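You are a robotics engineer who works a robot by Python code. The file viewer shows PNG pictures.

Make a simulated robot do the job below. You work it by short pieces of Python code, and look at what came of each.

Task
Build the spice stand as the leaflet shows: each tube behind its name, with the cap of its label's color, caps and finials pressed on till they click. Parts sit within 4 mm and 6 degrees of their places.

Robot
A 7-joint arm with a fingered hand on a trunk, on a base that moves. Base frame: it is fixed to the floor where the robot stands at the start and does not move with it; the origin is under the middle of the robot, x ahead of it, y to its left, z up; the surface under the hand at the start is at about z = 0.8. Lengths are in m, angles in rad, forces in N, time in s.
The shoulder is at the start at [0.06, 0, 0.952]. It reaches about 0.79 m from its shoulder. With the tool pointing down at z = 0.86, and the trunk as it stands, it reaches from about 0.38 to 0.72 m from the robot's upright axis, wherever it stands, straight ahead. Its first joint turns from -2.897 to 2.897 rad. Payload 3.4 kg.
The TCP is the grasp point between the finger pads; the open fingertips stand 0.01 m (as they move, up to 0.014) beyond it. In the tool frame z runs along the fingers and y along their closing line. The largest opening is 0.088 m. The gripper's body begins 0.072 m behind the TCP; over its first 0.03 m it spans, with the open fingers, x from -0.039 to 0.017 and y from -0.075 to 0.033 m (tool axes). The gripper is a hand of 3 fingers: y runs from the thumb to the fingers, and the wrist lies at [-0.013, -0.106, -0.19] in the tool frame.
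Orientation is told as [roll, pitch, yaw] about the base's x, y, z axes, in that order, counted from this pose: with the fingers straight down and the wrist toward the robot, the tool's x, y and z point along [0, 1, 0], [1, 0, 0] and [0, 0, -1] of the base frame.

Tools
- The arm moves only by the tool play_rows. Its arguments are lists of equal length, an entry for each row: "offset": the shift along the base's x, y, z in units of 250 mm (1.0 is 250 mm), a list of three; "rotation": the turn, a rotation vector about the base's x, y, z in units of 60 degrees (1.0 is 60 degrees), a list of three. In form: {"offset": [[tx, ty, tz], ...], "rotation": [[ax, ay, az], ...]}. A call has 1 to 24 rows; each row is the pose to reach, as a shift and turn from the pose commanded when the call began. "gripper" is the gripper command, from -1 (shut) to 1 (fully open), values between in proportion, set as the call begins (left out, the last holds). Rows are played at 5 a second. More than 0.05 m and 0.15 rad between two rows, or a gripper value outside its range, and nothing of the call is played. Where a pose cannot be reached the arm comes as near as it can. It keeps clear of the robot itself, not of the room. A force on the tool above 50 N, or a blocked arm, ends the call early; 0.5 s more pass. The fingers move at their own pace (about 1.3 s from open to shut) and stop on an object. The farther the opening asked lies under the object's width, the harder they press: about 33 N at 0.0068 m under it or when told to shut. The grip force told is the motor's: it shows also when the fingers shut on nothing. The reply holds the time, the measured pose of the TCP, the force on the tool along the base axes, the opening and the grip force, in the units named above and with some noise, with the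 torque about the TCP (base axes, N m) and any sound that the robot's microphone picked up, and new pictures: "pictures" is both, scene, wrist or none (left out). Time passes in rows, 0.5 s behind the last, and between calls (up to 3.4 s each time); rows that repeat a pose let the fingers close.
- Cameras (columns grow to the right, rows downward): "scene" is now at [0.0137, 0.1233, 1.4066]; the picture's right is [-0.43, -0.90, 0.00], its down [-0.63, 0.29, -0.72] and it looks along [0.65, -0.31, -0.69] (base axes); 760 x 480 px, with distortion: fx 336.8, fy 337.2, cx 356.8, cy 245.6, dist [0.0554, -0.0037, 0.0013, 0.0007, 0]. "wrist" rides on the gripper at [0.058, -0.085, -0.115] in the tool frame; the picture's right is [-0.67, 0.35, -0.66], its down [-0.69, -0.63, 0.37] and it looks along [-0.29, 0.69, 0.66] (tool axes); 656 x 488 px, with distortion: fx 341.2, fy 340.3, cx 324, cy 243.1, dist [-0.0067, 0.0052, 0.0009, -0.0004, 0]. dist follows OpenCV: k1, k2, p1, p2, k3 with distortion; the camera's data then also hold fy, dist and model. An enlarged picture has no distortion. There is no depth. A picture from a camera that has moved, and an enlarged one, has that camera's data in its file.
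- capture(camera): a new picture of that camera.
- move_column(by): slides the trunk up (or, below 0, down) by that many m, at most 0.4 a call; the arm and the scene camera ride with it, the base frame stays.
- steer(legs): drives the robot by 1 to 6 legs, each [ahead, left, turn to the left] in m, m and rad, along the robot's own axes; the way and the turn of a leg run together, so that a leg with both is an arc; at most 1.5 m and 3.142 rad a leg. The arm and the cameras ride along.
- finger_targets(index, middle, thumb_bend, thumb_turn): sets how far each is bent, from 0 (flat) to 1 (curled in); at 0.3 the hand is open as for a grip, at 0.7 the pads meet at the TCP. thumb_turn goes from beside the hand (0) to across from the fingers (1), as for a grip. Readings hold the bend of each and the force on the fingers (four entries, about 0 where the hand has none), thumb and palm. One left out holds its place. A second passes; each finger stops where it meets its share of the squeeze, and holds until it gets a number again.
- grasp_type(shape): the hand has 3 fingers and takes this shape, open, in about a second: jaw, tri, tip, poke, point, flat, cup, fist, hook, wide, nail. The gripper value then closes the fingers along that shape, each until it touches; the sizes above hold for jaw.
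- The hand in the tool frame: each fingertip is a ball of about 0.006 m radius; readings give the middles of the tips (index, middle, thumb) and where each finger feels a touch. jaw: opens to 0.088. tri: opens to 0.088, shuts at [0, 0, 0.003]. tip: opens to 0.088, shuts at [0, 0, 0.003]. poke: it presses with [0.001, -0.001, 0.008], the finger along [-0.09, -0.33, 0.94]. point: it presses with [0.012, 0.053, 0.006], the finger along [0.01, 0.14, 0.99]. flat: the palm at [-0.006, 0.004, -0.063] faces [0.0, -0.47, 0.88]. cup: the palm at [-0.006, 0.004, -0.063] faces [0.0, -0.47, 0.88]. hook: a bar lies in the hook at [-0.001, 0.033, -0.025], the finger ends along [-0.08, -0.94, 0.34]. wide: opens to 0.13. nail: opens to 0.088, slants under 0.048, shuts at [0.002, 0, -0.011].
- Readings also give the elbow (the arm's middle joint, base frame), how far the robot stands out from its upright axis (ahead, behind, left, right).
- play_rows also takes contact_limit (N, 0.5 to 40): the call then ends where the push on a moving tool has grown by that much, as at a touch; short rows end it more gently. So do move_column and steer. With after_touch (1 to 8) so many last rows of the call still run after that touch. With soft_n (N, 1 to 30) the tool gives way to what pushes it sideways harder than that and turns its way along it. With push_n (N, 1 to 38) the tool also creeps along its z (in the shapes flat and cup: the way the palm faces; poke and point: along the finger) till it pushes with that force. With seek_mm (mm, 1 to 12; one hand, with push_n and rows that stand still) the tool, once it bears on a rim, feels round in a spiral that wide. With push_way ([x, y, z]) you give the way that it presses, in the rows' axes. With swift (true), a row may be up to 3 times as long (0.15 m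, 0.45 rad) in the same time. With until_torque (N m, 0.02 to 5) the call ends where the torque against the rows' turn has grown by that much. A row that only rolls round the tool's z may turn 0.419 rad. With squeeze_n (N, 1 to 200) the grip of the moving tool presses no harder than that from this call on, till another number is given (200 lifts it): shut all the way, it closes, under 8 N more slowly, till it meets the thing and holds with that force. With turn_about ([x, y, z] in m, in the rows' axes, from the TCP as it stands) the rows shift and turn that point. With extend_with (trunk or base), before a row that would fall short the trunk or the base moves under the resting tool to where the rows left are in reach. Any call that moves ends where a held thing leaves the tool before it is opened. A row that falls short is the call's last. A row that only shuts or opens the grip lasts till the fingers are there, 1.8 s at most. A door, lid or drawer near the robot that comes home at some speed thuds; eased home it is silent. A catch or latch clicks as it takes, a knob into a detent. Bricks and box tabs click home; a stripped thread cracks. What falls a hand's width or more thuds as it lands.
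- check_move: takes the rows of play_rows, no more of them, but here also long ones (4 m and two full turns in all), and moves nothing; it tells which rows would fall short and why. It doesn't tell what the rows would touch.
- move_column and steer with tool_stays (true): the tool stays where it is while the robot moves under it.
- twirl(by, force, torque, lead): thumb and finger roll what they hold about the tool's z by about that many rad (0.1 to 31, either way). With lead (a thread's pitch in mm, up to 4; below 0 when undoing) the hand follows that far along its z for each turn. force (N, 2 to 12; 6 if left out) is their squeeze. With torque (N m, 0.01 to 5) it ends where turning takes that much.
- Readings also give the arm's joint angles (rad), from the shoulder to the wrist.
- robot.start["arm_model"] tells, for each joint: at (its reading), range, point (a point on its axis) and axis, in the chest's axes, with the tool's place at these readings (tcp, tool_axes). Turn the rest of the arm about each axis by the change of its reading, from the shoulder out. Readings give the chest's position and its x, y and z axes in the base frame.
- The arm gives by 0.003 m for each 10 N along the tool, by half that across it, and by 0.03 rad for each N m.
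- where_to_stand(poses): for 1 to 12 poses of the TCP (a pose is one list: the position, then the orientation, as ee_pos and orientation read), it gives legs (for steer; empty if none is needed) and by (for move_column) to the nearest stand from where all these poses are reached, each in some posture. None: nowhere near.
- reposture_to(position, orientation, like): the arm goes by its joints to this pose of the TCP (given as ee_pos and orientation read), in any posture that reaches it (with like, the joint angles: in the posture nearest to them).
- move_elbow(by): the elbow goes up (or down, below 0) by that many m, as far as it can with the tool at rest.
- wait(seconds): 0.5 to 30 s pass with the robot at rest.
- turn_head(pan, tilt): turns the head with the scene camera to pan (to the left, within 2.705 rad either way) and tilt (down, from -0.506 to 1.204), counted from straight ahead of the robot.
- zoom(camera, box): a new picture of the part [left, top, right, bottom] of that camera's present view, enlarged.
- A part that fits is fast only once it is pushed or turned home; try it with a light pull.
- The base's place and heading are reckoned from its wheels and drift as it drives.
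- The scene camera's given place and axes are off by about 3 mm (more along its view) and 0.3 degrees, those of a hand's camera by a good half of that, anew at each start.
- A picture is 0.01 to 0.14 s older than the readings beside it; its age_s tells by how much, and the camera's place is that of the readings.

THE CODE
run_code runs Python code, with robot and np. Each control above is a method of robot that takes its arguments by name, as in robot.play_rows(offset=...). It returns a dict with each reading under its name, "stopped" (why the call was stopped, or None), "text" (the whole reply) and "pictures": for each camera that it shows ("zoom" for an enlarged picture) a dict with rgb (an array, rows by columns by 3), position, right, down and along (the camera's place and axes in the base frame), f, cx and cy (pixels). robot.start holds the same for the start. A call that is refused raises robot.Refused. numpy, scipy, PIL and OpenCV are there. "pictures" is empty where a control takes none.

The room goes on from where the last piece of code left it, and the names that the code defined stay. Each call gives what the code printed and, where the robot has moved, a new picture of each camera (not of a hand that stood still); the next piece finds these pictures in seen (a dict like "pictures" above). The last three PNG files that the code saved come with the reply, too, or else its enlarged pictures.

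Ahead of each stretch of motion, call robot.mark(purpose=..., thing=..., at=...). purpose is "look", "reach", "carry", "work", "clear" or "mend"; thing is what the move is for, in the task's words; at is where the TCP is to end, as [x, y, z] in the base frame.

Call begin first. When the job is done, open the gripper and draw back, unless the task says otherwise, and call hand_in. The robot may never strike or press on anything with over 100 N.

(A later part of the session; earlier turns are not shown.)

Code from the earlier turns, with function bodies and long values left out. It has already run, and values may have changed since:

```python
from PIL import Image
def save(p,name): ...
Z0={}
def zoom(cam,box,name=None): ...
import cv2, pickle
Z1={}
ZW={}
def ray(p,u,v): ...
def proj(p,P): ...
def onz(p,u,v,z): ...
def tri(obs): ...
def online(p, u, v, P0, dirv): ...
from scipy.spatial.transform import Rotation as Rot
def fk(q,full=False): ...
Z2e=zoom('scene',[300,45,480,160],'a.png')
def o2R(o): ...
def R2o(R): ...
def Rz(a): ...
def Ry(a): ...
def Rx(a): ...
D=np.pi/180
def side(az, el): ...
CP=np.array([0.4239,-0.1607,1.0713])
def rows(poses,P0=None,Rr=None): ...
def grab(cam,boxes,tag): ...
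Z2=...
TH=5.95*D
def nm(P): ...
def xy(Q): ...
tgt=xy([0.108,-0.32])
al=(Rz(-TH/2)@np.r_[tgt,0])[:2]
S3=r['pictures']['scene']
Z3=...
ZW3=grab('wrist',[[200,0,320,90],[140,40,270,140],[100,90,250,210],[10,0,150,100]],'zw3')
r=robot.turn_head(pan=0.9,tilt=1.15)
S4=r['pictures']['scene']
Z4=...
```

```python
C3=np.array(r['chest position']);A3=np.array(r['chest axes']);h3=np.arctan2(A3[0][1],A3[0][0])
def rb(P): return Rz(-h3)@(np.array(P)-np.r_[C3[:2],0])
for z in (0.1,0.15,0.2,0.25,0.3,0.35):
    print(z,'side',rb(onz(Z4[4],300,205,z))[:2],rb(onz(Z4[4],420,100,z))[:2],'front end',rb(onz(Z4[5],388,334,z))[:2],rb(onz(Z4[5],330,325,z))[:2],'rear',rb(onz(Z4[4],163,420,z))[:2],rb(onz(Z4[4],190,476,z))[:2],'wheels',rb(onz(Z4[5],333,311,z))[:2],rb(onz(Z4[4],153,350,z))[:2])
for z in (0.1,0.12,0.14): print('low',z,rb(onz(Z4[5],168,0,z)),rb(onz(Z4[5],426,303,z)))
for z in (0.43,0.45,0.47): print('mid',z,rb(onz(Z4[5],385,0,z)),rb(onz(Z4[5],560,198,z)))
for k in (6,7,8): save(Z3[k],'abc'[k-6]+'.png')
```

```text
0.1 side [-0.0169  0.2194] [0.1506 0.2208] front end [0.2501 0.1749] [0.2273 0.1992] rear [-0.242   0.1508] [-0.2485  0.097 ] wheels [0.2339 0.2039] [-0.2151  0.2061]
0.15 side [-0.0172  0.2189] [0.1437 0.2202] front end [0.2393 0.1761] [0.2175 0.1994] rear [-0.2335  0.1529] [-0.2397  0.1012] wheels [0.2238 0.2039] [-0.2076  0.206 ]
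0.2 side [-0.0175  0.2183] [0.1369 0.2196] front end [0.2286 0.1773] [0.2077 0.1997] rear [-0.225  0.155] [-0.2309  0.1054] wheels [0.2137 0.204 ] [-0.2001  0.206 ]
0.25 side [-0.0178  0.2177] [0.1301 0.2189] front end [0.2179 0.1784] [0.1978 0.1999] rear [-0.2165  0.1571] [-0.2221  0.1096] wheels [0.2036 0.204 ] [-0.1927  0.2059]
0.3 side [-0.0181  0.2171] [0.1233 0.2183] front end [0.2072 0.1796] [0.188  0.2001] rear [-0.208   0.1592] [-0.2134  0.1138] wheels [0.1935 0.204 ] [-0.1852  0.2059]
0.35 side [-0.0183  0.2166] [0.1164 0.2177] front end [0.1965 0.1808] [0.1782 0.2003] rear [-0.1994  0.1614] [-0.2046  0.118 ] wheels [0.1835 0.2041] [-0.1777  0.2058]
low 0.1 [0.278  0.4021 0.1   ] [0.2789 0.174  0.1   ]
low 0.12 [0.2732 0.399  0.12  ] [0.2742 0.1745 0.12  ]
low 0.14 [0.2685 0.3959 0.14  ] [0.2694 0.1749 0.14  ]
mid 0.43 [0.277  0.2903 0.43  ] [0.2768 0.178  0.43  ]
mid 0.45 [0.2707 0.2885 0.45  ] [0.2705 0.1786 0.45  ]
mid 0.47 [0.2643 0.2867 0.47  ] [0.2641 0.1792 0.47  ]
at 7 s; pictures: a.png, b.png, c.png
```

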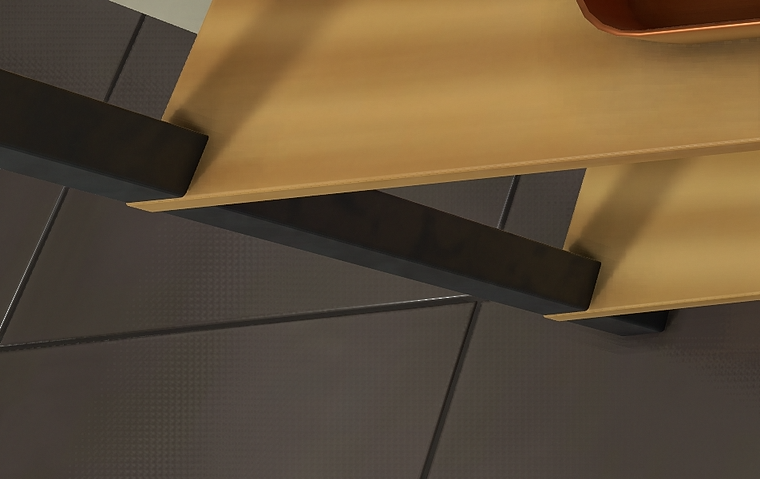

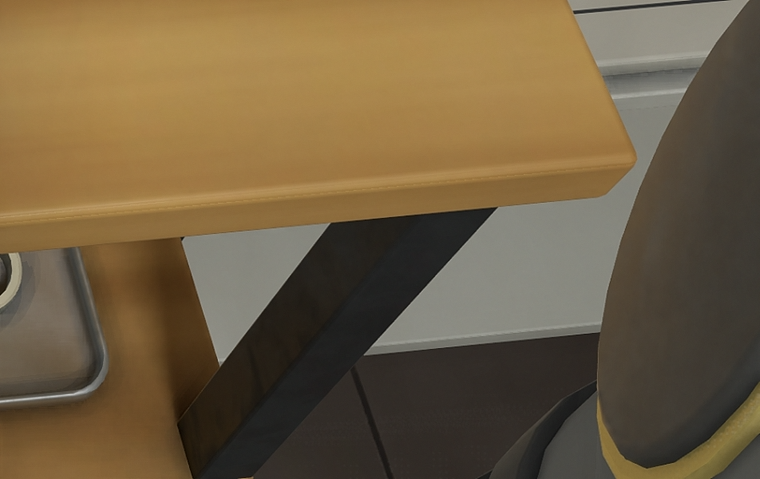

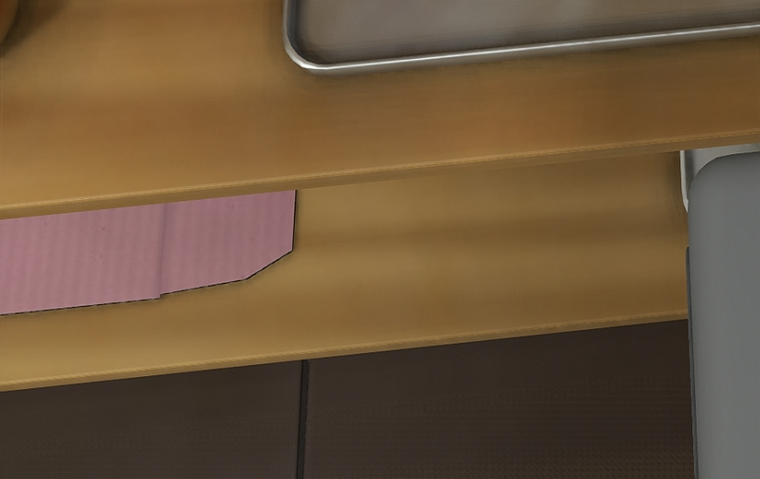

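```python
save(Z3[0],'a.png');save(Z3[1],'b.png');save(Z3[2],'c.png')
```

```text
at 7 s; pictures: a.png, b.png, c.png
```

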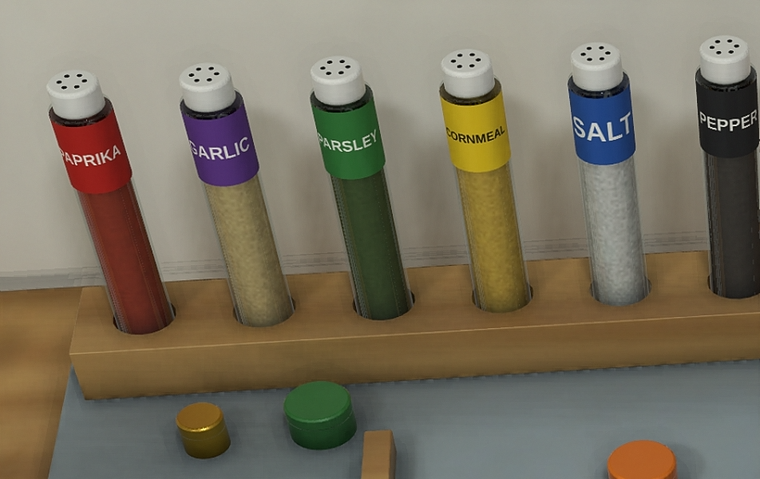

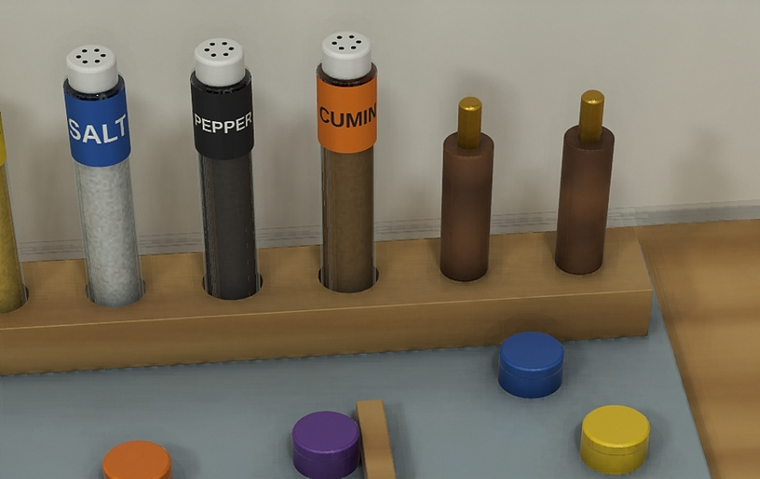

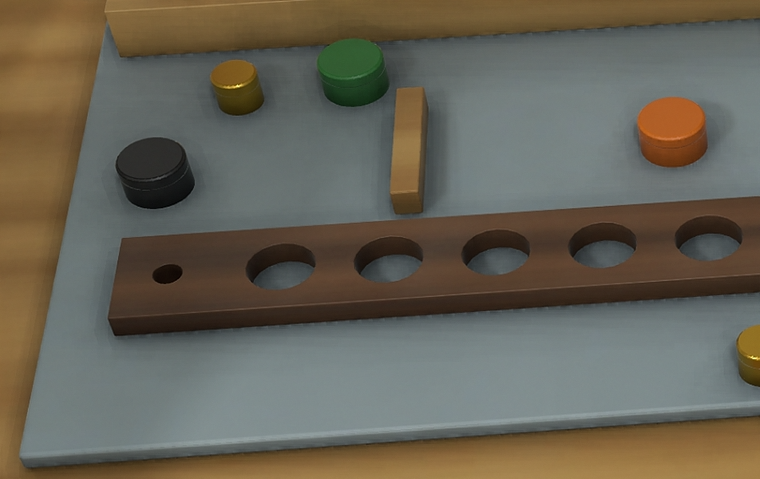

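```python
save(Z3[3],'a.png');save(Z3[4],'b.png');save(Z3[5],'c.png')
```

```text
at 7 s; pictures: a.png, b.png, c.png
```

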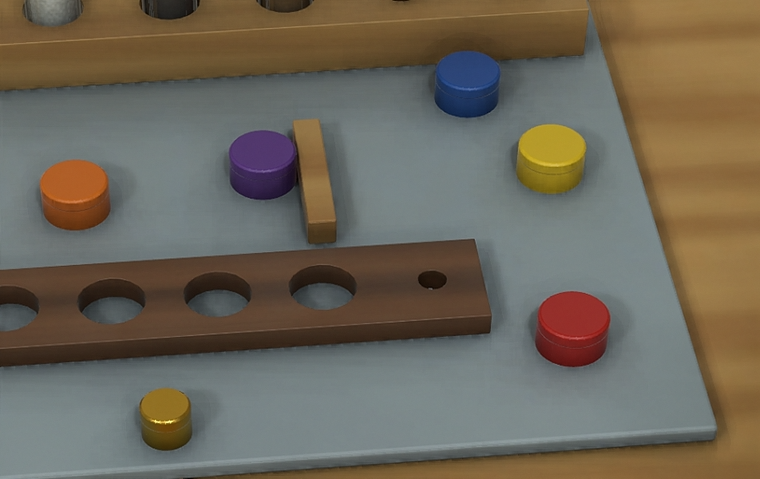

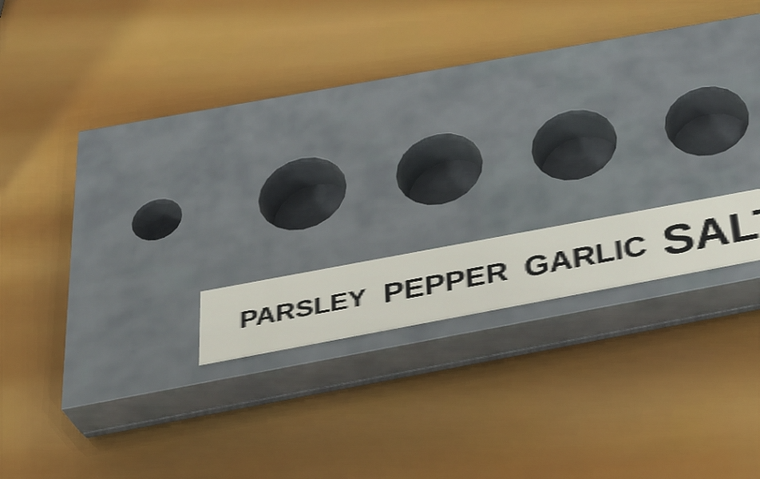

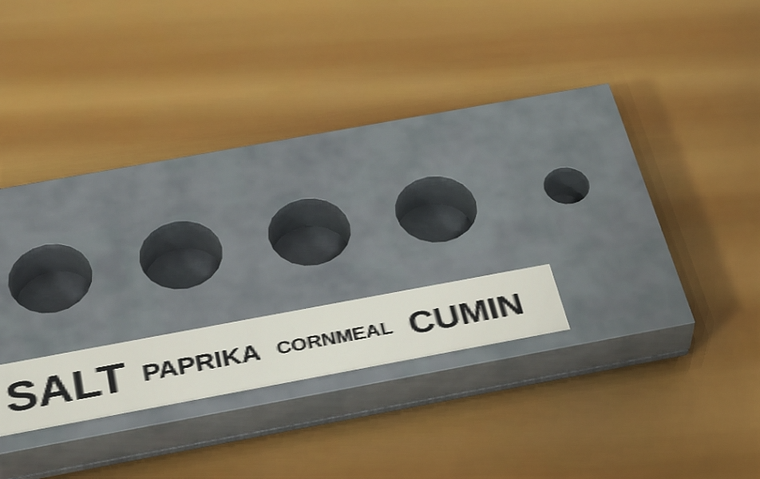

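```python
save(ZW3[0],'a.png');save(ZW3[1],'b.png');save(Z4[0],'c.png')
```

```text
at 7 s; pictures: a.png, b.png, c.png
```

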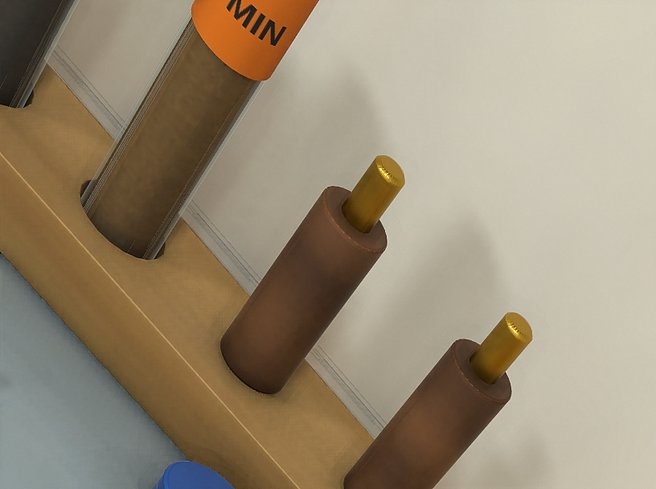

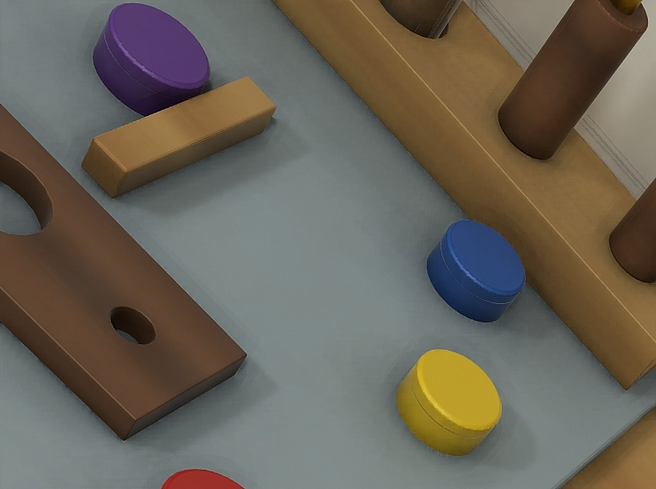

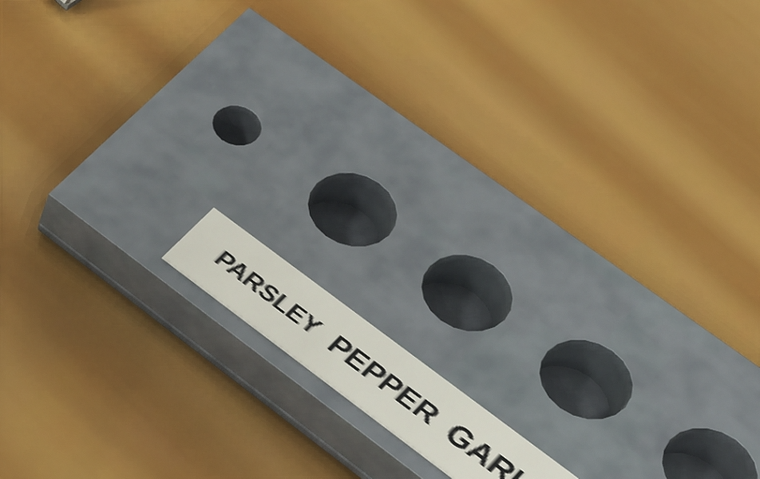

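```python
save(Z4[1],'a.png');save(Z4[2],'b.png');save(Z4[3],'c.png')
```

```text
at 7 s; pictures: a.png, b.png, c.png
```

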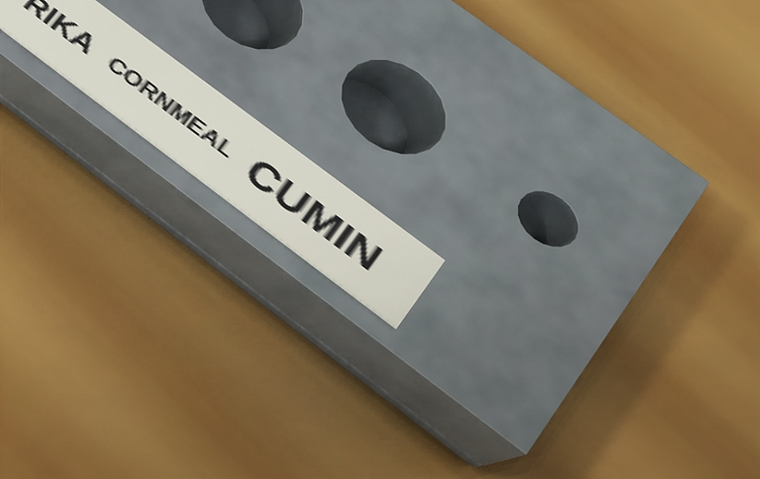

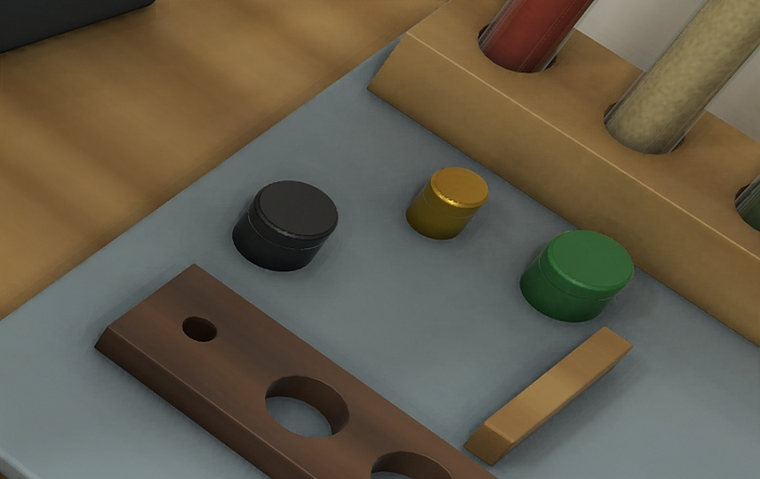

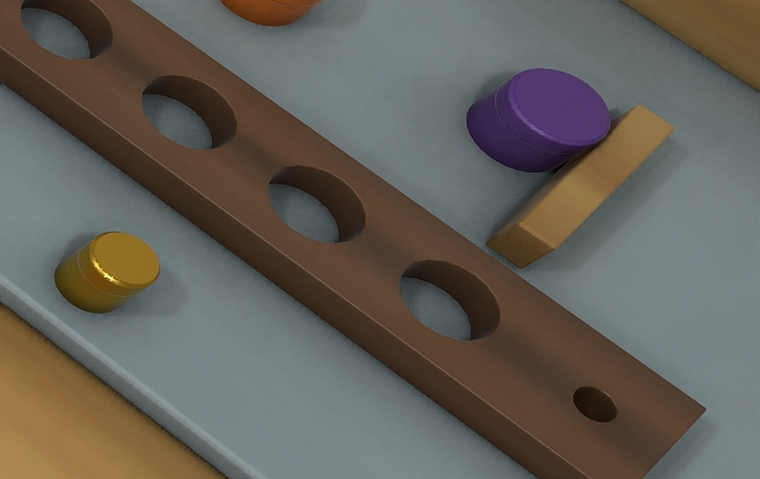

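```python
from scipy.optimize import least_squares
OBS=[]  # (view, pic, name, u, v)
VIEW={} # view -> (cam, stand)
def add(view,cam,stand,pic,**kw):
    VIEW[view]=(cam,stand)
    for k,(u,v) in kw.items(): OBS.append((view,pic,k,u,v))
def GZ(name): return name.split('_')[0]
s='scene';w='wrist'
add('S0',s,0,Z0[5],b_R=(499,138.5),b_7=(413.5,186),b_6=(328,233),b_5=(238.5,282.5),b_4=(145,334.5),b_3=(46.5,389),b_fr=(483,63.5),b_nr=(651,195))
add('S0',s,0,Z0[4],b_L=(155.5,257.5),b_1=(276,191),b_2=(384.5,130.5),b_3=(488.5,73),b_fl=(34,220),b_nl=(171,430))
add('S0',s,0,Z0[1],p_2=(381,94),p_1=(290,118),t_cumin=(188.5,88.5),t_pepper=(88,113))
add('S0',s,0,Z0[3],r_R=(329,231),r_fr=(343,196.5),r_nr=(391,243),m_rnr=(390,259),f_R=(181.5,371),c_yellow=(362,116),c_blue=(263,82),c_purple=(138,177),c_red=(456,223),r_7=(246.5,259),r_6=(166,286.5),r_5=(82.5,315))
add('S1',s,0,Z1[5],b_R=(521.5,220.5),b_7=(377.5,206),b_6=(240.5,192),b_5=(106,178),b_fr=(547,129),b_nr=(703,402))
add('S1',s,0,Z1[4],b_4=(665.5,214),b_3=(535,201),b_2=(406,187.5),b_1=(278.5,174.5),b_L=(146.5,161),b_fl=(64.5,65),b_nl=(84,306))
add('S1',s,0,Z1[1],p_2=(587,172),p_1=(456.5,157),t_cumin=(360,84),t_pepper=(231,70),t_salt=(105,55))
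add('S1',s,0,Z1[0],t_paprika=(201.5,68),t_garlic=(317,81.5),t_parsley=(433.5,95),t_cornmeal=(552.5,108),t_salt=(675,121.5))
add('S1',s,0,Z1[3],r_R=(367.5,262),r_fr=(403.5,235),r_nr=(435,307),m_rnr=(425,321),f_R=(123.5,315),c_yellow=(473,167),c_blue=(372,85),c_purple=(178,115),c_red=(529,324),r_7=(256,245.5),r_6=(151.5,229.5),r_5=(49,214))
add('S1',s,0,Z1[2],r_L=(177.5,252.5),r_fl=(129,212),r_nl=(124,281),f_L=(217.5,87),c_green=(328,96),c_orange=(663,213),c_black=(151.5,146),r_1=(286,268.5),r_2=(391,284.5),r_3=(498,301),r_4=(607.5,317.5))
add('W0',w,0,ZW[4],b_R=(441.5,287.5),b_7=(347.5,234.5),b_6=(248.5,179),b_5=(140.5,118),b_fr=(517,237.5),b_nr=(445.5,455))
add('W0',w,0,ZW[5],b_4=(455,363),b_3=(291,270.5),b_2=(107.5,166.5))
add('W0',w,0,ZW[1],p_2=(538.5,212.5),p_1=(456,115))
add('W0',w,0,ZW[0],t_cumin=(479,319),t_pepper=(406,232),t_salt=(329.5,139),t_cornmeal=(247,38),c_orange=(104,415))
add('W0',w,0,ZW[3],r_R=(412,268.5),r_fr=(458.5,269.5),r_nr=(430,334),m_rnr=(416.5,342),f_R=(157,165),c_yellow=(548,258),c_blue=(535,157),c_purple=(374.5,66.5),r_7=(338,198),r_6=(263.5,126.5),r_5=(185,51))
add('W0',w,0,ZW[2],r_L=(200.5,87),r_fl=(190.5,21),r_nl=(103,54),f_L=(421.5,34.5),c_green=(524,133),r_1=(310,192.5),r_2=(408.5,287.5),r_3=(501.5,376.5))
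add('S2',s,0,Z2e,t_paprika=(73.5,82),t_garlic=(152.5,75),t_parsley=(231.5,67),t_cornmeal=(310,59.5),t_salt=(386.5,51.5),t_pepper=(461.5,44),t_cumin=(536.5,36.5),p_1=(601.5,72),p_2=(672.5,64),r_L=(144.5,408.5),r_R=(655.5,343),r_1=(213,400),r_7=(592,350.5),r_fl=(107.5,391),r_fr=(674,319.5))
add('S2',s,0,Z2[7],ms_L=(118,169),ls_L=(416,331),g_1=(299,341))
add('S2',s,0,Z2[8],ls_R=(395,346))
add('S3',s,1,Z3[6],ms_L=(126,203),ls_L=(543,316),g_1=(477,298))
add('S4',s,1,Z4[6],ms_L=(353,292),ls_L=(389,421))
add('S3',s,1,Z3[0],t_paprika=(72,82),t_garlic=(204,74.5),t_parsley=(335,67),t_cornmeal=(465.5,60),t_salt=(595,53),t_pepper=(723.5,46))
add('S3',s,1,Z3[1],t_salt=(91,56),t_pepper=(219,48.5),t_cumin=(346,41.5),p_1=(470,102),p_2=(593,95.5))
add('S3',s,1,Z3[2],r_L=(167.5,274),r_fl=(122,238.5),r_nl=(109,320),f_L=(233.5,73),c_green=(350.5,59),c_orange=(671.5,118),c_black=(151.5,158.5),r_1=(280.5,266.5),r_2=(388.5,259.5),r_3=(495.5,252),r_4=(602.5,245),r_5=(708.5,238))
add('S3',s,1,Z3[3],r_R=(432.5,280),r_fr=(475,239),r_nr=(491.5,317),m_rnr=(490,333),f_R=(165,406),c_yellow=(552,144.5),c_blue=(468,70),c_purple=(263,150.5),c_red=(573.5,314.5),r_7=(322.5,287.5),r_6=(217.5,294.5),r_5=(112,301.5))
add('S3',s,1,Z3[4],b_L=(157,219.5),b_1=(302.5,193.5),b_2=(439.5,169),b_3=(574,145),b_4=(707,121),b_fl=(78.5,132),b_nl=(62.5,409))
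add('S3',s,1,Z3[5],b_4=(50.5,278.5),b_5=(180.5,255),b_6=(309.5,232),b_7=(436,209.5),b_R=(566.5,185.5),b_fr=(609,84),b_nr=(694.5,322))
add('W3',w,1,ZW3[0],p_1=(390.5,170),p_2=(519,327))
add('W3',w,1,ZW3[1],r_R=(133,325.5),r_fr=(247,355),r_nr=(134,421),m_rnr=(124,439),c_yellow=(459.5,390),c_blue=(485.5,257),c_purple=(159,46))
add('W3',w,1,ZW3[2],r_R=(286.5,68),r_fr=(382,93),r_nr=(287,149),c_red=(354.5,228))
add('W3',w,1,ZW3[3],f_R=(137,209),r_5=(314,104),r_6=(457.5,246),r_7=(592.5,380))
add('S4',s,1,Z4[0],b_L=(237,125.5),b_1=(352.5,209.5),b_2=(467,293),b_3=(586.5,379.5),b_fl=(249.5,8.5),b_nl=(49,195))
add('S4',s,1,Z4[1],b_7=(393.5,107),b_R=(548,219),b_fr=(708,182.5),b_nr=(527,454))
add('S4',s,1,Z4[2],r_L=(199.5,329),r_fl=(194,264),r_nl=(108,329),f_L=(459.5,187),c_green=(590.5,260),c_black=(298,208.5),r_1=(307,406))
add('S4',s,1,Z4[3],r_5=(189.5,112),r_6=(317,204.5),r_7=(450,300),r_R=(595,404.5),r_fr=(706,409),f_R=(125,260),c_purple=(559.5,104.5))
def corr(pic,mount,stand,pv=None):
    A=np.stack([pic['right'],pic['down'],pic['along']],1).astype(float);U,_,Vt=np.linalg.svd(A);A=U@Vt
    m=mount if pv is None else mount+pv
    pos=np.array(pic['position'])+A@m[3:];A=A@Rot.from_rotvec(m[:3]).as_matrix()
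    Rs=Rz(stand[2]);pos=Rs@pos+np.array([stand[0],stand[1],0]);A=Rs@A
    q=dict(pic);q.update(position=pos,right=A[:,0],down=A[:,1],along=A[:,2]);return q
def bundle(verbose=True):
    names=sorted({o[2] for o in OBS});groups=sorted({GZ(n) for n in names});views=sorted(VIEW);stands=sorted({v[1] for v in VIEW.values()})
    init={}
    for n in names:
        ob=[(o[1],o[3],o[4]) for o in OBS if o[2]==n]
        init[n]=tri(ob)[0] if len(ob)>1 else None
    gz={g:np.median([init[n][2] for n in names if GZ(n)==g and init[n] is not None]) for g in groups}
    for n in names:
        o=[o for o in OBS if o[2]==n][0];init[n]=onz(o[1],o[3],o[4],gz[GZ(n)])
    x0=np.r_[np.zeros(12+3*len(stands)+6*len(views)),[gz[g] for g in groups],np.concatenate([init[n][:2] for n in names])]
    def un(x):
        M={'scene':x[:6],'wrist':x[6:12]};i=12
        ST={s_:x[i+3*k:i+3*k+3] for k,s_ in enumerate(stands)};i+=3*len(stands)
        PV={v:x[i+6*k:i+6*k+6] for k,v in enumerate(views)};i+=6*len(views)
        G=dict(zip(groups,x[i:i+len(groups)]));i+=len(groups)
        L={n:np.r_[x[i+2*k:i+2*k+2],G[GZ(n)]] for k,n in enumerate(names)}
        return M,ST,PV,G,L
    bypic={}
    for o in OBS: bypic.setdefault(id(o[1]),[]).append(o)
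    def res(x,det=False):
        M,ST,PV,G,L=un(x);out=[];info=[]
        for ob in bypic.values():
            v=ob[0][0];cam,st=VIEW[v];q=corr(ob[0][1],M[cam],ST[st],PV[v])
            e=proj(q,np.array([L[o[2]] for o in ob]))-np.array([o[3:5] for o in ob]);out.append(e.ravel()/0.7)
            info+=[(v,o[2],ee.round(1)) for o,ee in zip(ob,e)]
        if det: return info
        out+= [M['scene']/np.r_[[0.3*D]*3,0.003,0.003,0.005],M['wrist']/np.r_[[0.17*D]*3,0.002,0.002,0.003]]
        for k,s_ in ST.items(): out.append(s_/(np.array([1e-6]*3) if k==0 else np.array([0.01,0.01,0.01])))
        for v,p in PV.items(): out.append(p/(np.r_[[0.03*D]*3,[0.0003]*3] if VIEW[v][0]=='scene' else np.r_[[0.06*D]*3,[0.0005]*3]))
        if 'g' in G: out.append([G['g']/0.003])
        return np.concatenate(out)
    sol=least_squares(res,x0,loss='soft_l1',f_scale=2,x_scale=0.001)
    M,ST,PV,G,L=un(sol.x);cov=np.linalg.inv(sol.jac.T@sol.jac);sd=un(np.sqrt(np.diag(cov)))
    if verbose:
        print('rms',np.sqrt(np.mean(sol.fun**2)))
        for c_ in M: print(c_,(M[c_][:3]/D).round(2),(M[c_][3:]*1000).round(1),'sd',(sd[0][c_][:3]/D).round(2),(sd[0][c_][3:]*1000).round(1))
        print(ST);print({g:(round(G[g],4),round(sd[3][g],4)) for g in G})
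        print('PV',{v:((p[:3]/D).round(2),(p[3:]*1000).round(1)) for v,p in PV.items()})
        print('big',[i for i in res(sol.x,True) if np.abs(i[2]).max()>2])
    return M,ST,PV,G,L,sd
M,ST,PV,G,L,sd=bundle()
for n in L: print(n,L[n],nm(L[n])[:2],(sd[4][n][:2]*1000).round(1))
print('robot',nm(Rz(ST[1][2])@C3+np.r_[ST[1][:2],0]),(h3+ST[1][2])/D)
```

```text
rms 0.7897594400774536
scene [-0.27 -0.22  0.06] [-1.1 -2.4 -1.1] sd [0.04 0.07 0.09] [0.5 1.1 1.3]
wrist [-0.18  0.19 -0.07] [-1.3 -2.7  2.2] sd [0.09 0.08 0.09] [1.3 1.1 1.7]
{0: array([ 0., -0., -0.]), 1: array([-0.0021,  0.0006,  0.0012])}
{'b': (np.float64(0.8205), np.float64(0.002)), 'c': (np.float64(0.821), np.float64(0.002)), 'f': (np.float64(0.8207), np.float64(0.002)), 'g': (np.float64(0.0004), np.float64(0.0029)), 'ls': (np.float64(0.0863), np.float64(0.0039)), 'm': (np.float64(0.8076), np.float64(0.002)), 'ms': (np.float64(0.4261), np.float64(0.0028)), 'p': (np.float64(0.9094), np.float64(0.0019)), 'r': (np.float64(0.8165), np.float64(0.002)), 't': (np.float64(0.9384), np.float64(0.0018))}
PV {'S0': (array([-0.02, -0.  ,  0.  ]), array([ 0. , -0.2, -0.1])), 'S1': (array([0.02, 0.02, 0.  ]), array([0.1, 0.1, 0. ])), 'S2': (array([ 0.01, -0.  ,  0.01]), array([ 0., -0., -0.])), 'S3': (array([-0.01, -0.02, -0.02]), array([-0.1, -0. ,  0.1])), 'S4': (array([-0., -0., -0.]), array([-0.1,  0. ,  0.1])), 'W0': (array([ 0.05, -0.02, -0.04]), array([-0.1, -0.5, -0.1])), 'W3': (array([-0.08,  0.04,  0.03]), array([0.1, 0.3, 0.2]))}
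big [('S0', 'b_nl', array([-1. , -2.2])), ('S1', 'r_nl', array([ 3.2, -0.6])), ('W0', 'c_orange', array([-0.4, -2.5])), ('S2', 'r_fr', array([-2.4,  0.1])), ('S4', 'ls_L', array([-0.4, -3.8]))]
b_1 [0.5009 0.0865 0.8205] [0.5072 0.0341] [1.8 1.1]
b_2 [0.5104 0.0445 0.8205] [ 0.5122 -0.0087] [1.9 1.1]
b_3 [0.5199 0.0024 0.8205] [ 0.5173 -0.0515] [1.9 1.1]
b_4 [ 0.5294 -0.0397  0.8205] [ 0.5224 -0.0944] [1.9 1.2]
b_5 [ 0.539  -0.0818  0.8205] [ 0.5276 -0.1372] [2.  1.3]
b_6 [ 0.5485 -0.1238  0.8205] [ 0.5327 -0.18  ] [2.  1.4]
b_7 [ 0.5581 -0.166   0.8205] [ 0.5378 -0.2229] [2.1 1.5]
b_L [0.4909 0.1306 0.8205] [0.5018 0.079 ] [1.8 1. ]
b_R [ 0.5681 -0.21    0.8205] [ 0.5433 -0.2678] [2.1 1.6]
b_fl [0.524  0.1645 0.8205] [0.5383 0.1093] [1.9 1.1]
b_fr [ 0.6127 -0.2263  0.8205] [ 0.5859 -0.2886] [2.3 1.7]
b_nl [0.4246 0.1418 0.8205] [0.437 0.097] [1.6 1. ]
b_nr [ 0.5134 -0.2489  0.8205] [ 0.4848 -0.3008] [2.  1.6]
c_black [0.8602 0.1623 0.821 ] [0.8723 0.0723] [3.  1.7]
c_blue [ 0.9654 -0.2246  0.821 ] [ 0.9369 -0.3235] [3.3 2.1]
c_green [0.9277 0.0894 0.821 ] [ 0.9319 -0.0072] [3.2 1.8]
c_orange [ 0.8873 -0.0543  0.821 ] [ 0.8769 -0.1459] [3.  1.8]
c_purple [ 0.9077 -0.134   0.821 ] [ 0.8889 -0.2274] [3.1 1.9]
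c_red [ 0.8029 -0.2603  0.821 ] [ 0.7716 -0.3421] [2.8 2. ]
c_yellow [ 0.9123 -0.2587  0.821 ] [ 0.8806 -0.3519] [3.1 2.1]
f_L [0.9177 0.1388 0.8207] [0.9271 0.043 ] [3.2 1.8]
f_R [ 0.7505 -0.0989  0.8207] [ 0.7362 -0.1761] [2.6 1.6]
g_1 [0.3377 0.7945 0.0004] [0.4182 0.7552] [2.1 2. ]
ls_L [0.3162 0.6904 0.0863] [0.3861 0.6539] [1.9 2.1]
ls_R [ 0.44   -0.4936  0.0863] [ 0.3865 -0.5365] [1.9 2.3]
m_rnr [ 0.8081 -0.228   0.8076] [ 0.7801 -0.3105] [2.8 1.9]
ms_L [0.3161 0.691  0.4261] [0.386  0.6545] [1.8 1.9]
p_1 [ 1.0136 -0.1951  0.9094] [ 0.9879 -0.2992] [3.5 2.2]
p_2 [ 1.0191 -0.2475  0.9094] [ 0.988  -0.3518] [3.5 2.3]
r_1 [0.7982 0.0976 0.8165] [0.804  0.0144] [2.7 1.6]
r_2 [0.8025 0.0547 0.8165] [ 0.8038 -0.0288] [2.7 1.6]
r_3 [0.807  0.0118 0.8165] [ 0.8039 -0.0719] [2.8 1.6]
r_4 [ 0.8113 -0.0312  0.8165] [ 0.8037 -0.1151] [2.8 1.7]
r_5 [ 0.8159 -0.0741  0.8165] [ 0.8038 -0.1583] [2.8 1.7]
r_6 [ 0.8204 -0.1171  0.8165] [ 0.8038 -0.2015] [2.8 1.8]
r_7 [ 0.8249 -0.16    0.8165] [ 0.8039 -0.2446] [2.8 1.8]
r_L [0.7935 0.1425 0.8165] [0.804  0.0594] [2.7 1.6]
r_R [ 0.8297 -0.2049  0.8165] [ 0.804  -0.2898] [2.9 1.9]
r_fl [0.8148 0.1655 0.8165] [0.8276 0.0801] [2.8 1.6]
r_fr [ 0.8553 -0.2233  0.8165] [ 0.8276 -0.3107] [2.9 2. ]
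r_nl [0.767  0.1602 0.8165] [0.7795 0.0798] [2.6 1.5]
r_nr [ 0.8074 -0.2281  0.8165] [ 0.7794 -0.3105] [2.8 1.9]
t_cornmeal [0.9912 0.0146 0.9384] [ 0.9874 -0.0882] [3.4 1.9]
t_cumin [ 1.008  -0.1427  0.9384] [ 0.9878 -0.2464] [3.4 2.1]
t_garlic [0.9802 0.119  0.9384] [0.9873 0.0168] [3.3 1.9]
t_paprika [0.9749 0.1714 0.9384] [0.9874 0.0694] [3.3 1.9]
t_parsley [0.9858 0.0668 0.9384] [ 0.9874 -0.0357] [3.4 1.9]
t_pepper [ 1.0025 -0.0903  0.9384] [ 0.9878 -0.1937] [3.4 2. ]
t_salt [ 0.997  -0.038   0.9384] [ 0.9876 -0.1412] [3.4 2. ]
robot [ 0.1074 -0.3218  0.9516] 5.841175266750164
at 7 s; pictures: none, as the robot has not moved
```

```python
Z4b=grab('scene',[[290,405,410,480],[360,330,450,387]],'z4b')
robot.mark(purpose='look',thing='gap between base and shelves',at=r['ee_pos'])
r=robot.turn_head(pan=1.9,tilt=1.2);S5=r['pictures']['scene'];print({k:v for k,v in S5.items() if k!='rgb'},r['stands out'])
def rbinv(P): return Rz(h3)@np.array(P)+np.r_[C3[:2],0]
for P in ([0.23,0.19,0.18],[-0.22,0.19,0.18]): print(proj(S5,rbinv(P)))
def zat(cam,pic,P,wd=120,name=None):
    u,v=proj(pic,P)[0];H,W=pic['rgb'].shape[:2];h=wd*H/W
    l=min(max(u-wd/2,0),W-wd);t=min(max(v-h/2,0),H-h)
    return zoom(cam,[int(l),int(t),int(l+wd),int(t+h)],name)
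Z5a=zat('scene',S5,rbinv([0.23,0.19,0.18]),120,'a.png');Z5b=zat('scene',S5,rbinv([-0.2,0.19,0.18]),120,'b.png');save(Z4b[0],'c.png')
```

```text
{'position': array([ 0.042 , -0.1076,  1.3759]), 'right': array([0.9095, 0.4158, 0.0004]), 'down': array([ 0.3876, -0.8473, -0.3631]), 'along': array([-0.1506,  0.3304, -0.9317]), 'f': 336.8, 'cx': 356.8, 'cy': 245.6, 'fy': 337.2, 'dist': array([ 0.0554, -0.0037,  0.0013,  0.0007,  0.    ]), 'model': 'radial', 'age_s': 0.023} [0.488, 0.248, 0.271, 0.27]
[[448.366  420.9397]]
[[314.2703 369.9944]]
at 8 s; pictures: scene, wrist, a.png, b.png, c.png
```

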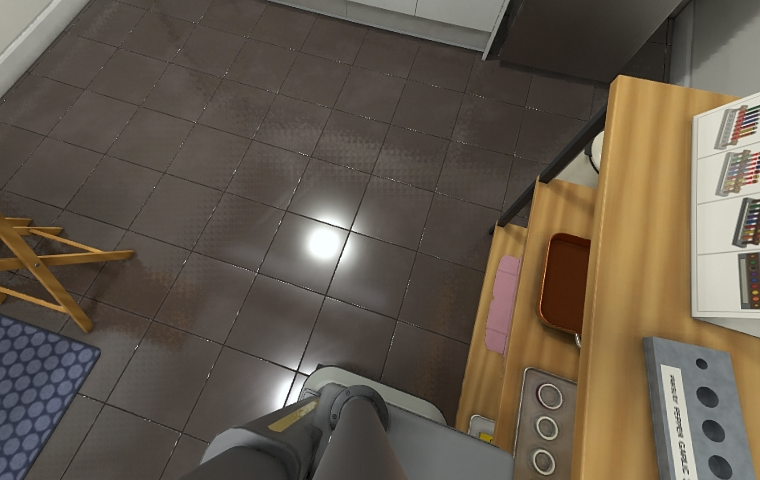

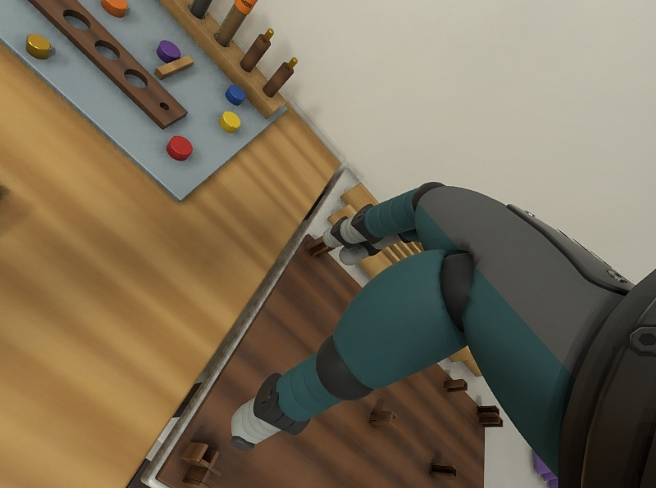

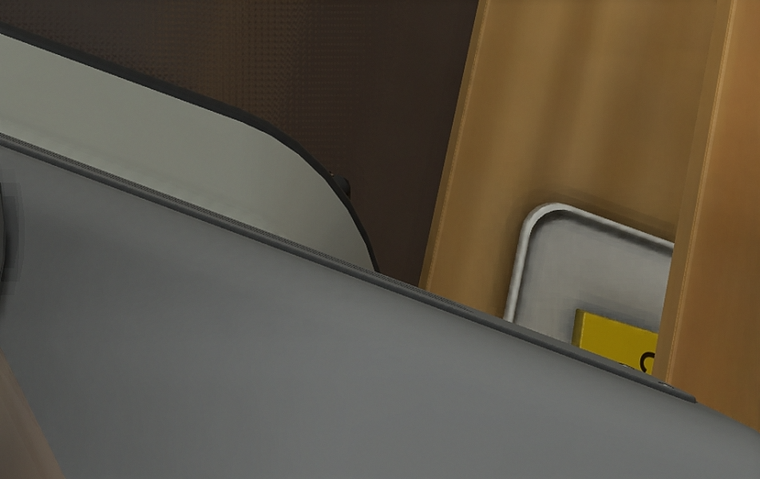

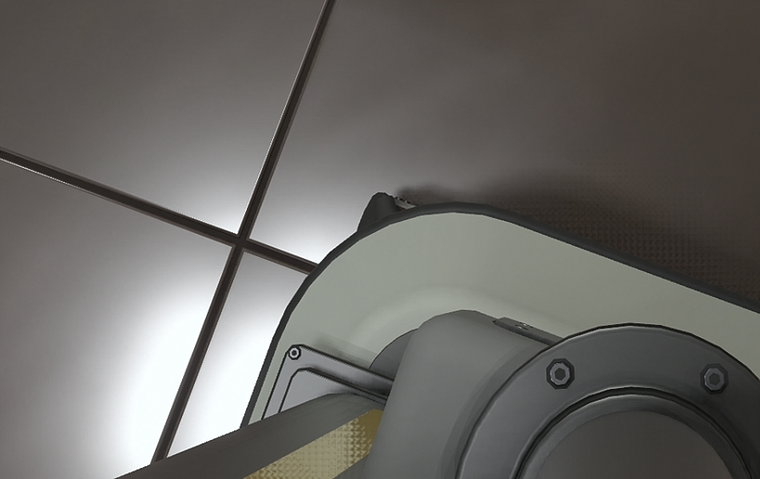

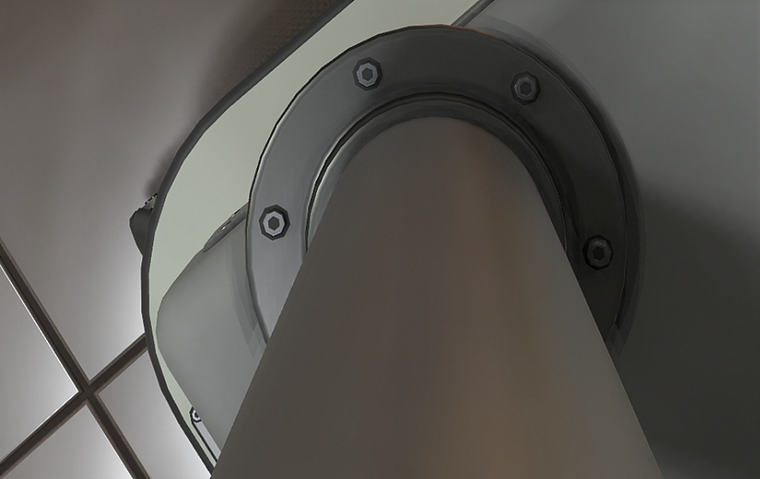

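```python
zero=np.zeros(3)
cs=lambda p:corr(p,M['scene'],zero)
print('floor',tri([(cs(Z5b),241,240),(cs(Z4b[0]),87,391)]))
X,e=tri([(cs(Z5b),294,352.5),(cs(Z4b[0]),196,414)]);print('screw',rb(X),e)
X,e=tri([(cs(Z5b),381,193),(cs(Z4b[0]),130,219)]);print('wheel rear',rb(X),e)
X,e=tri([(cs(Z5a),347,179),(cs(Z4[5]),333,311)]);print('wheel front',rb(X),e)
def outline(p,z):
    g=p['rgb'].astype(float);m=((g[...,1]-g[...,2]>5)&(g[...,1]-g[...,0]>1)&(g[...,1]>70)).astype(np.uint8)
    m=cv2.morphologyEx(cv2.morphologyEx(m,cv2.MORPH_CLOSE,np.ones((5,5))),cv2.MORPH_OPEN,np.ones((5,5)))
    c=max(cv2.findContours(m,cv2.RETR_EXTERNAL,cv2.CHAIN_APPROX_NONE)[0],key=cv2.contourArea)[:,0]
    q=cs(p);return np.array([rb(onz(q,u,v,z))[:2] for u,v in c[::2]])
for z in (0.1,0.15,0.2,0.25,0.3):
    o1=outline(Z5a,z);o2=outline(Z4[5],z);o3=outline(Z5b,z);o4=outline(Z4b[0],z)
    f=lambda o,y:o[np.abs(o[:,1]-y)<0.001][:,0].max() if (np.abs(o[:,1]-y)<0.001).any() else np.nan
    g=lambda o,y:o[np.abs(o[:,1]-y)<0.001][:,0].min() if (np.abs(o[:,1]-y)<0.001).any() else np.nan
    print(z,np.array([[f(o,y) for y in (0.185,0.195,0.205)] for o in (o1,o2)]).ravel(),np.array([[g(o,y) for y in (0.13,0.16,0.185,0.195,0.205)] for o in (o3,o4)]).ravel())
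for z in (0.07,0.086): print(rb(onz(cs(Z5a),478,0,z)),rb(onz(cs(Z5a),420,286,z)),rb(onz(cs(Z4[5]),426,303,z)))
```

```text
floor (array([-0.1855, -0.1896, -0.0428]), array([0.6899, 0.6899]))
screw [-0.2236  0.1251  0.2354] [0.1565 0.1565]
wheel rear [-0.229   0.2067  0.0655] [0.6476 0.6476]
wheel front [ 0.252   0.2053 -0.0304] [1.1481 1.1481]
0.1 [0.18   0.1764 0.1662 0.17   0.1661 0.1673] [-0.2493 -0.2402 -0.2235 -0.2128 -0.1976     nan -0.2436 -0.2266 -0.2152 -0.2008]
0.15 [0.1698 0.1666 0.1566 0.1639 0.1589 0.1598] [-0.2433 -0.2352 -0.2195 -0.2087 -0.1938     nan -0.2357 -0.2191 -0.2092 -0.1939]
0.2 [0.1571 0.1565 0.1531 0.1571 0.1515 0.1524] [-0.2367 -0.2297 -0.2147 -0.2043 -0.1902     nan -0.2269 -0.2125 -0.2016 -0.1879]
0.25 [0.147  0.1467 0.1432 0.1495 0.1448 0.1449] [-0.2304 -0.2245 -0.2098 -0.1998 -0.1865     nan     nan -0.205  -0.1954 -0.1809]
0.3 [0.1361 0.1368 0.1333 0.1418 0.1381 0.1374] [-0.2238 -0.2188 -0.2053 -0.1953 -0.1818     nan     nan -0.1979 -0.1883 -0.174 ]
[0.276  0.3187 0.07  ] [0.2776 0.169  0.07  ] [0.2783 0.1738 0.07  ]
[0.2717 0.3174 0.086 ] [0.2732 0.1695 0.086 ] [0.2746 0.1742 0.086 ]
at 8 s; pictures: none, as the robot has not moved
```

```python
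STc=ST[1].copy()
def F2T(P): P=np.array(P,float);return Rz(-TH)@(Rz(STc[2])@P+np.r_[STc[:2],0])
def T2F(Q): return Rz(-STc[2])@(Rz(TH)@np.array(Q,float)-np.r_[STc[:2],0])
def RF2T(R): return Rz(STc[2]-TH)@R
def RT2F(R): return Rz(TH-STc[2])@R
def picT(p,cam):
    q=corr(p,M[cam],STc)
    for k in ('position','right','down','along'): q[k]=Rz(-TH)@q[k]
    return q
LT={k:nm(v) for k,v in L.items()}
LOG=[]
def state(r,pr=True):
    global last
    last=r;P=F2T(r['ee_pos']);R=RF2T(o2R(r['orientation']));A=np.array(r['chest axes'])
    if pr:
        print('t',r['t'],'TCP',P,'rpy',(R2o(R)/D).round(1),'F',r['force'],'M',r['moment'],'gap',r['finger_gap'],'grip',r['finger_force'],'stopped',r['stopped'])
        print('  q',r['joint angles'],'elbow',F2T(r['elbow']).round(3),'chest',F2T(r['chest position']),'hd',round((np.arctan2(A[0][1],A[0][0])+STc[2]-TH)/D,2))
        known={'t','ee_pos','orientation','force','moment','finger_gap','finger_force','shape','bend','finger forces','fingertips','joint angles','elbow','trunk travel left (down, up)','robot x, y, heading','stands out','chest position','chest axes','head pan, tilt','stopped','text','pictures'}
        ex={k:v for k,v in r.items() if k not in known}
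        if ex: print('  ',ex)
    return P,R
robot.mark(purpose='reach',thing='post',at=(np.array(r['ee_pos'])+0.026*Rz(h3)[:,0]).tolist())
r=robot.turn_head(pan=-0.1,tilt=0.9)
r=robot.steer(legs=[[0.026,0,0]]);state(r);print(r['text'])
S6=r['pictures']['scene']
```

```text
t 11.7 TCP [ 0.5575 -0.4831  1.0719] rpy [ 0.1 -0.1 -0.2] F [0.2, -0.6, 0.5] M [0.0, -0.02, 0.02] gap 0.0877 grip 0.1 stopped None
  q [0.459, -0.12, -0.119, 1.649, 0.367, 1.079, -0.665] elbow [ 0.195 -0.327  1.216] chest [ 0.1325 -0.3217  0.9519] hd -0.13
t: 11.7
ee_pos: [0.6062, -0.424, 1.0719]
orientation: [0.001, -0.002, 0.099]
force: [0.2, -0.6, 0.5]
moment: [0.0, -0.02, 0.02]
finger_gap: 0.0877
finger_force: 0.1
shape: jaw
bend: [0.3, 0.3, 0.3, 0.97]
finger forces: [0.0, 0.0, 0.1, 0.1, 0.1, 0.1]
fingertips: [[0.0047, 0.0492, 0.0015], [-0.0085, 0.0501, 0.0034], [0.0001, -0.0497, 0.0011]]
joint angles: [0.459, -0.12, -0.119, 1.649, 0.367, 1.079, -0.665]
elbow: [0.2292, -0.3063, 1.2157]
trunk travel left (down, up): [-0.425, 0.165]
robot x, y, heading: [0.1685, -0.31, 0.104]
stands out: [0.488, 0.256, 0.271, 0.27]
chest position: [0.1668, -0.307, 0.9519]
chest axes: [[0.995, 0.1002, 0.001], [-0.1002, 0.995, -0.0003], [-0.0011, 0.0002, 1.0]]
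head pan, tilt: [-0.099, 0.899]
at 12 s; pictures: scene, wrist
```

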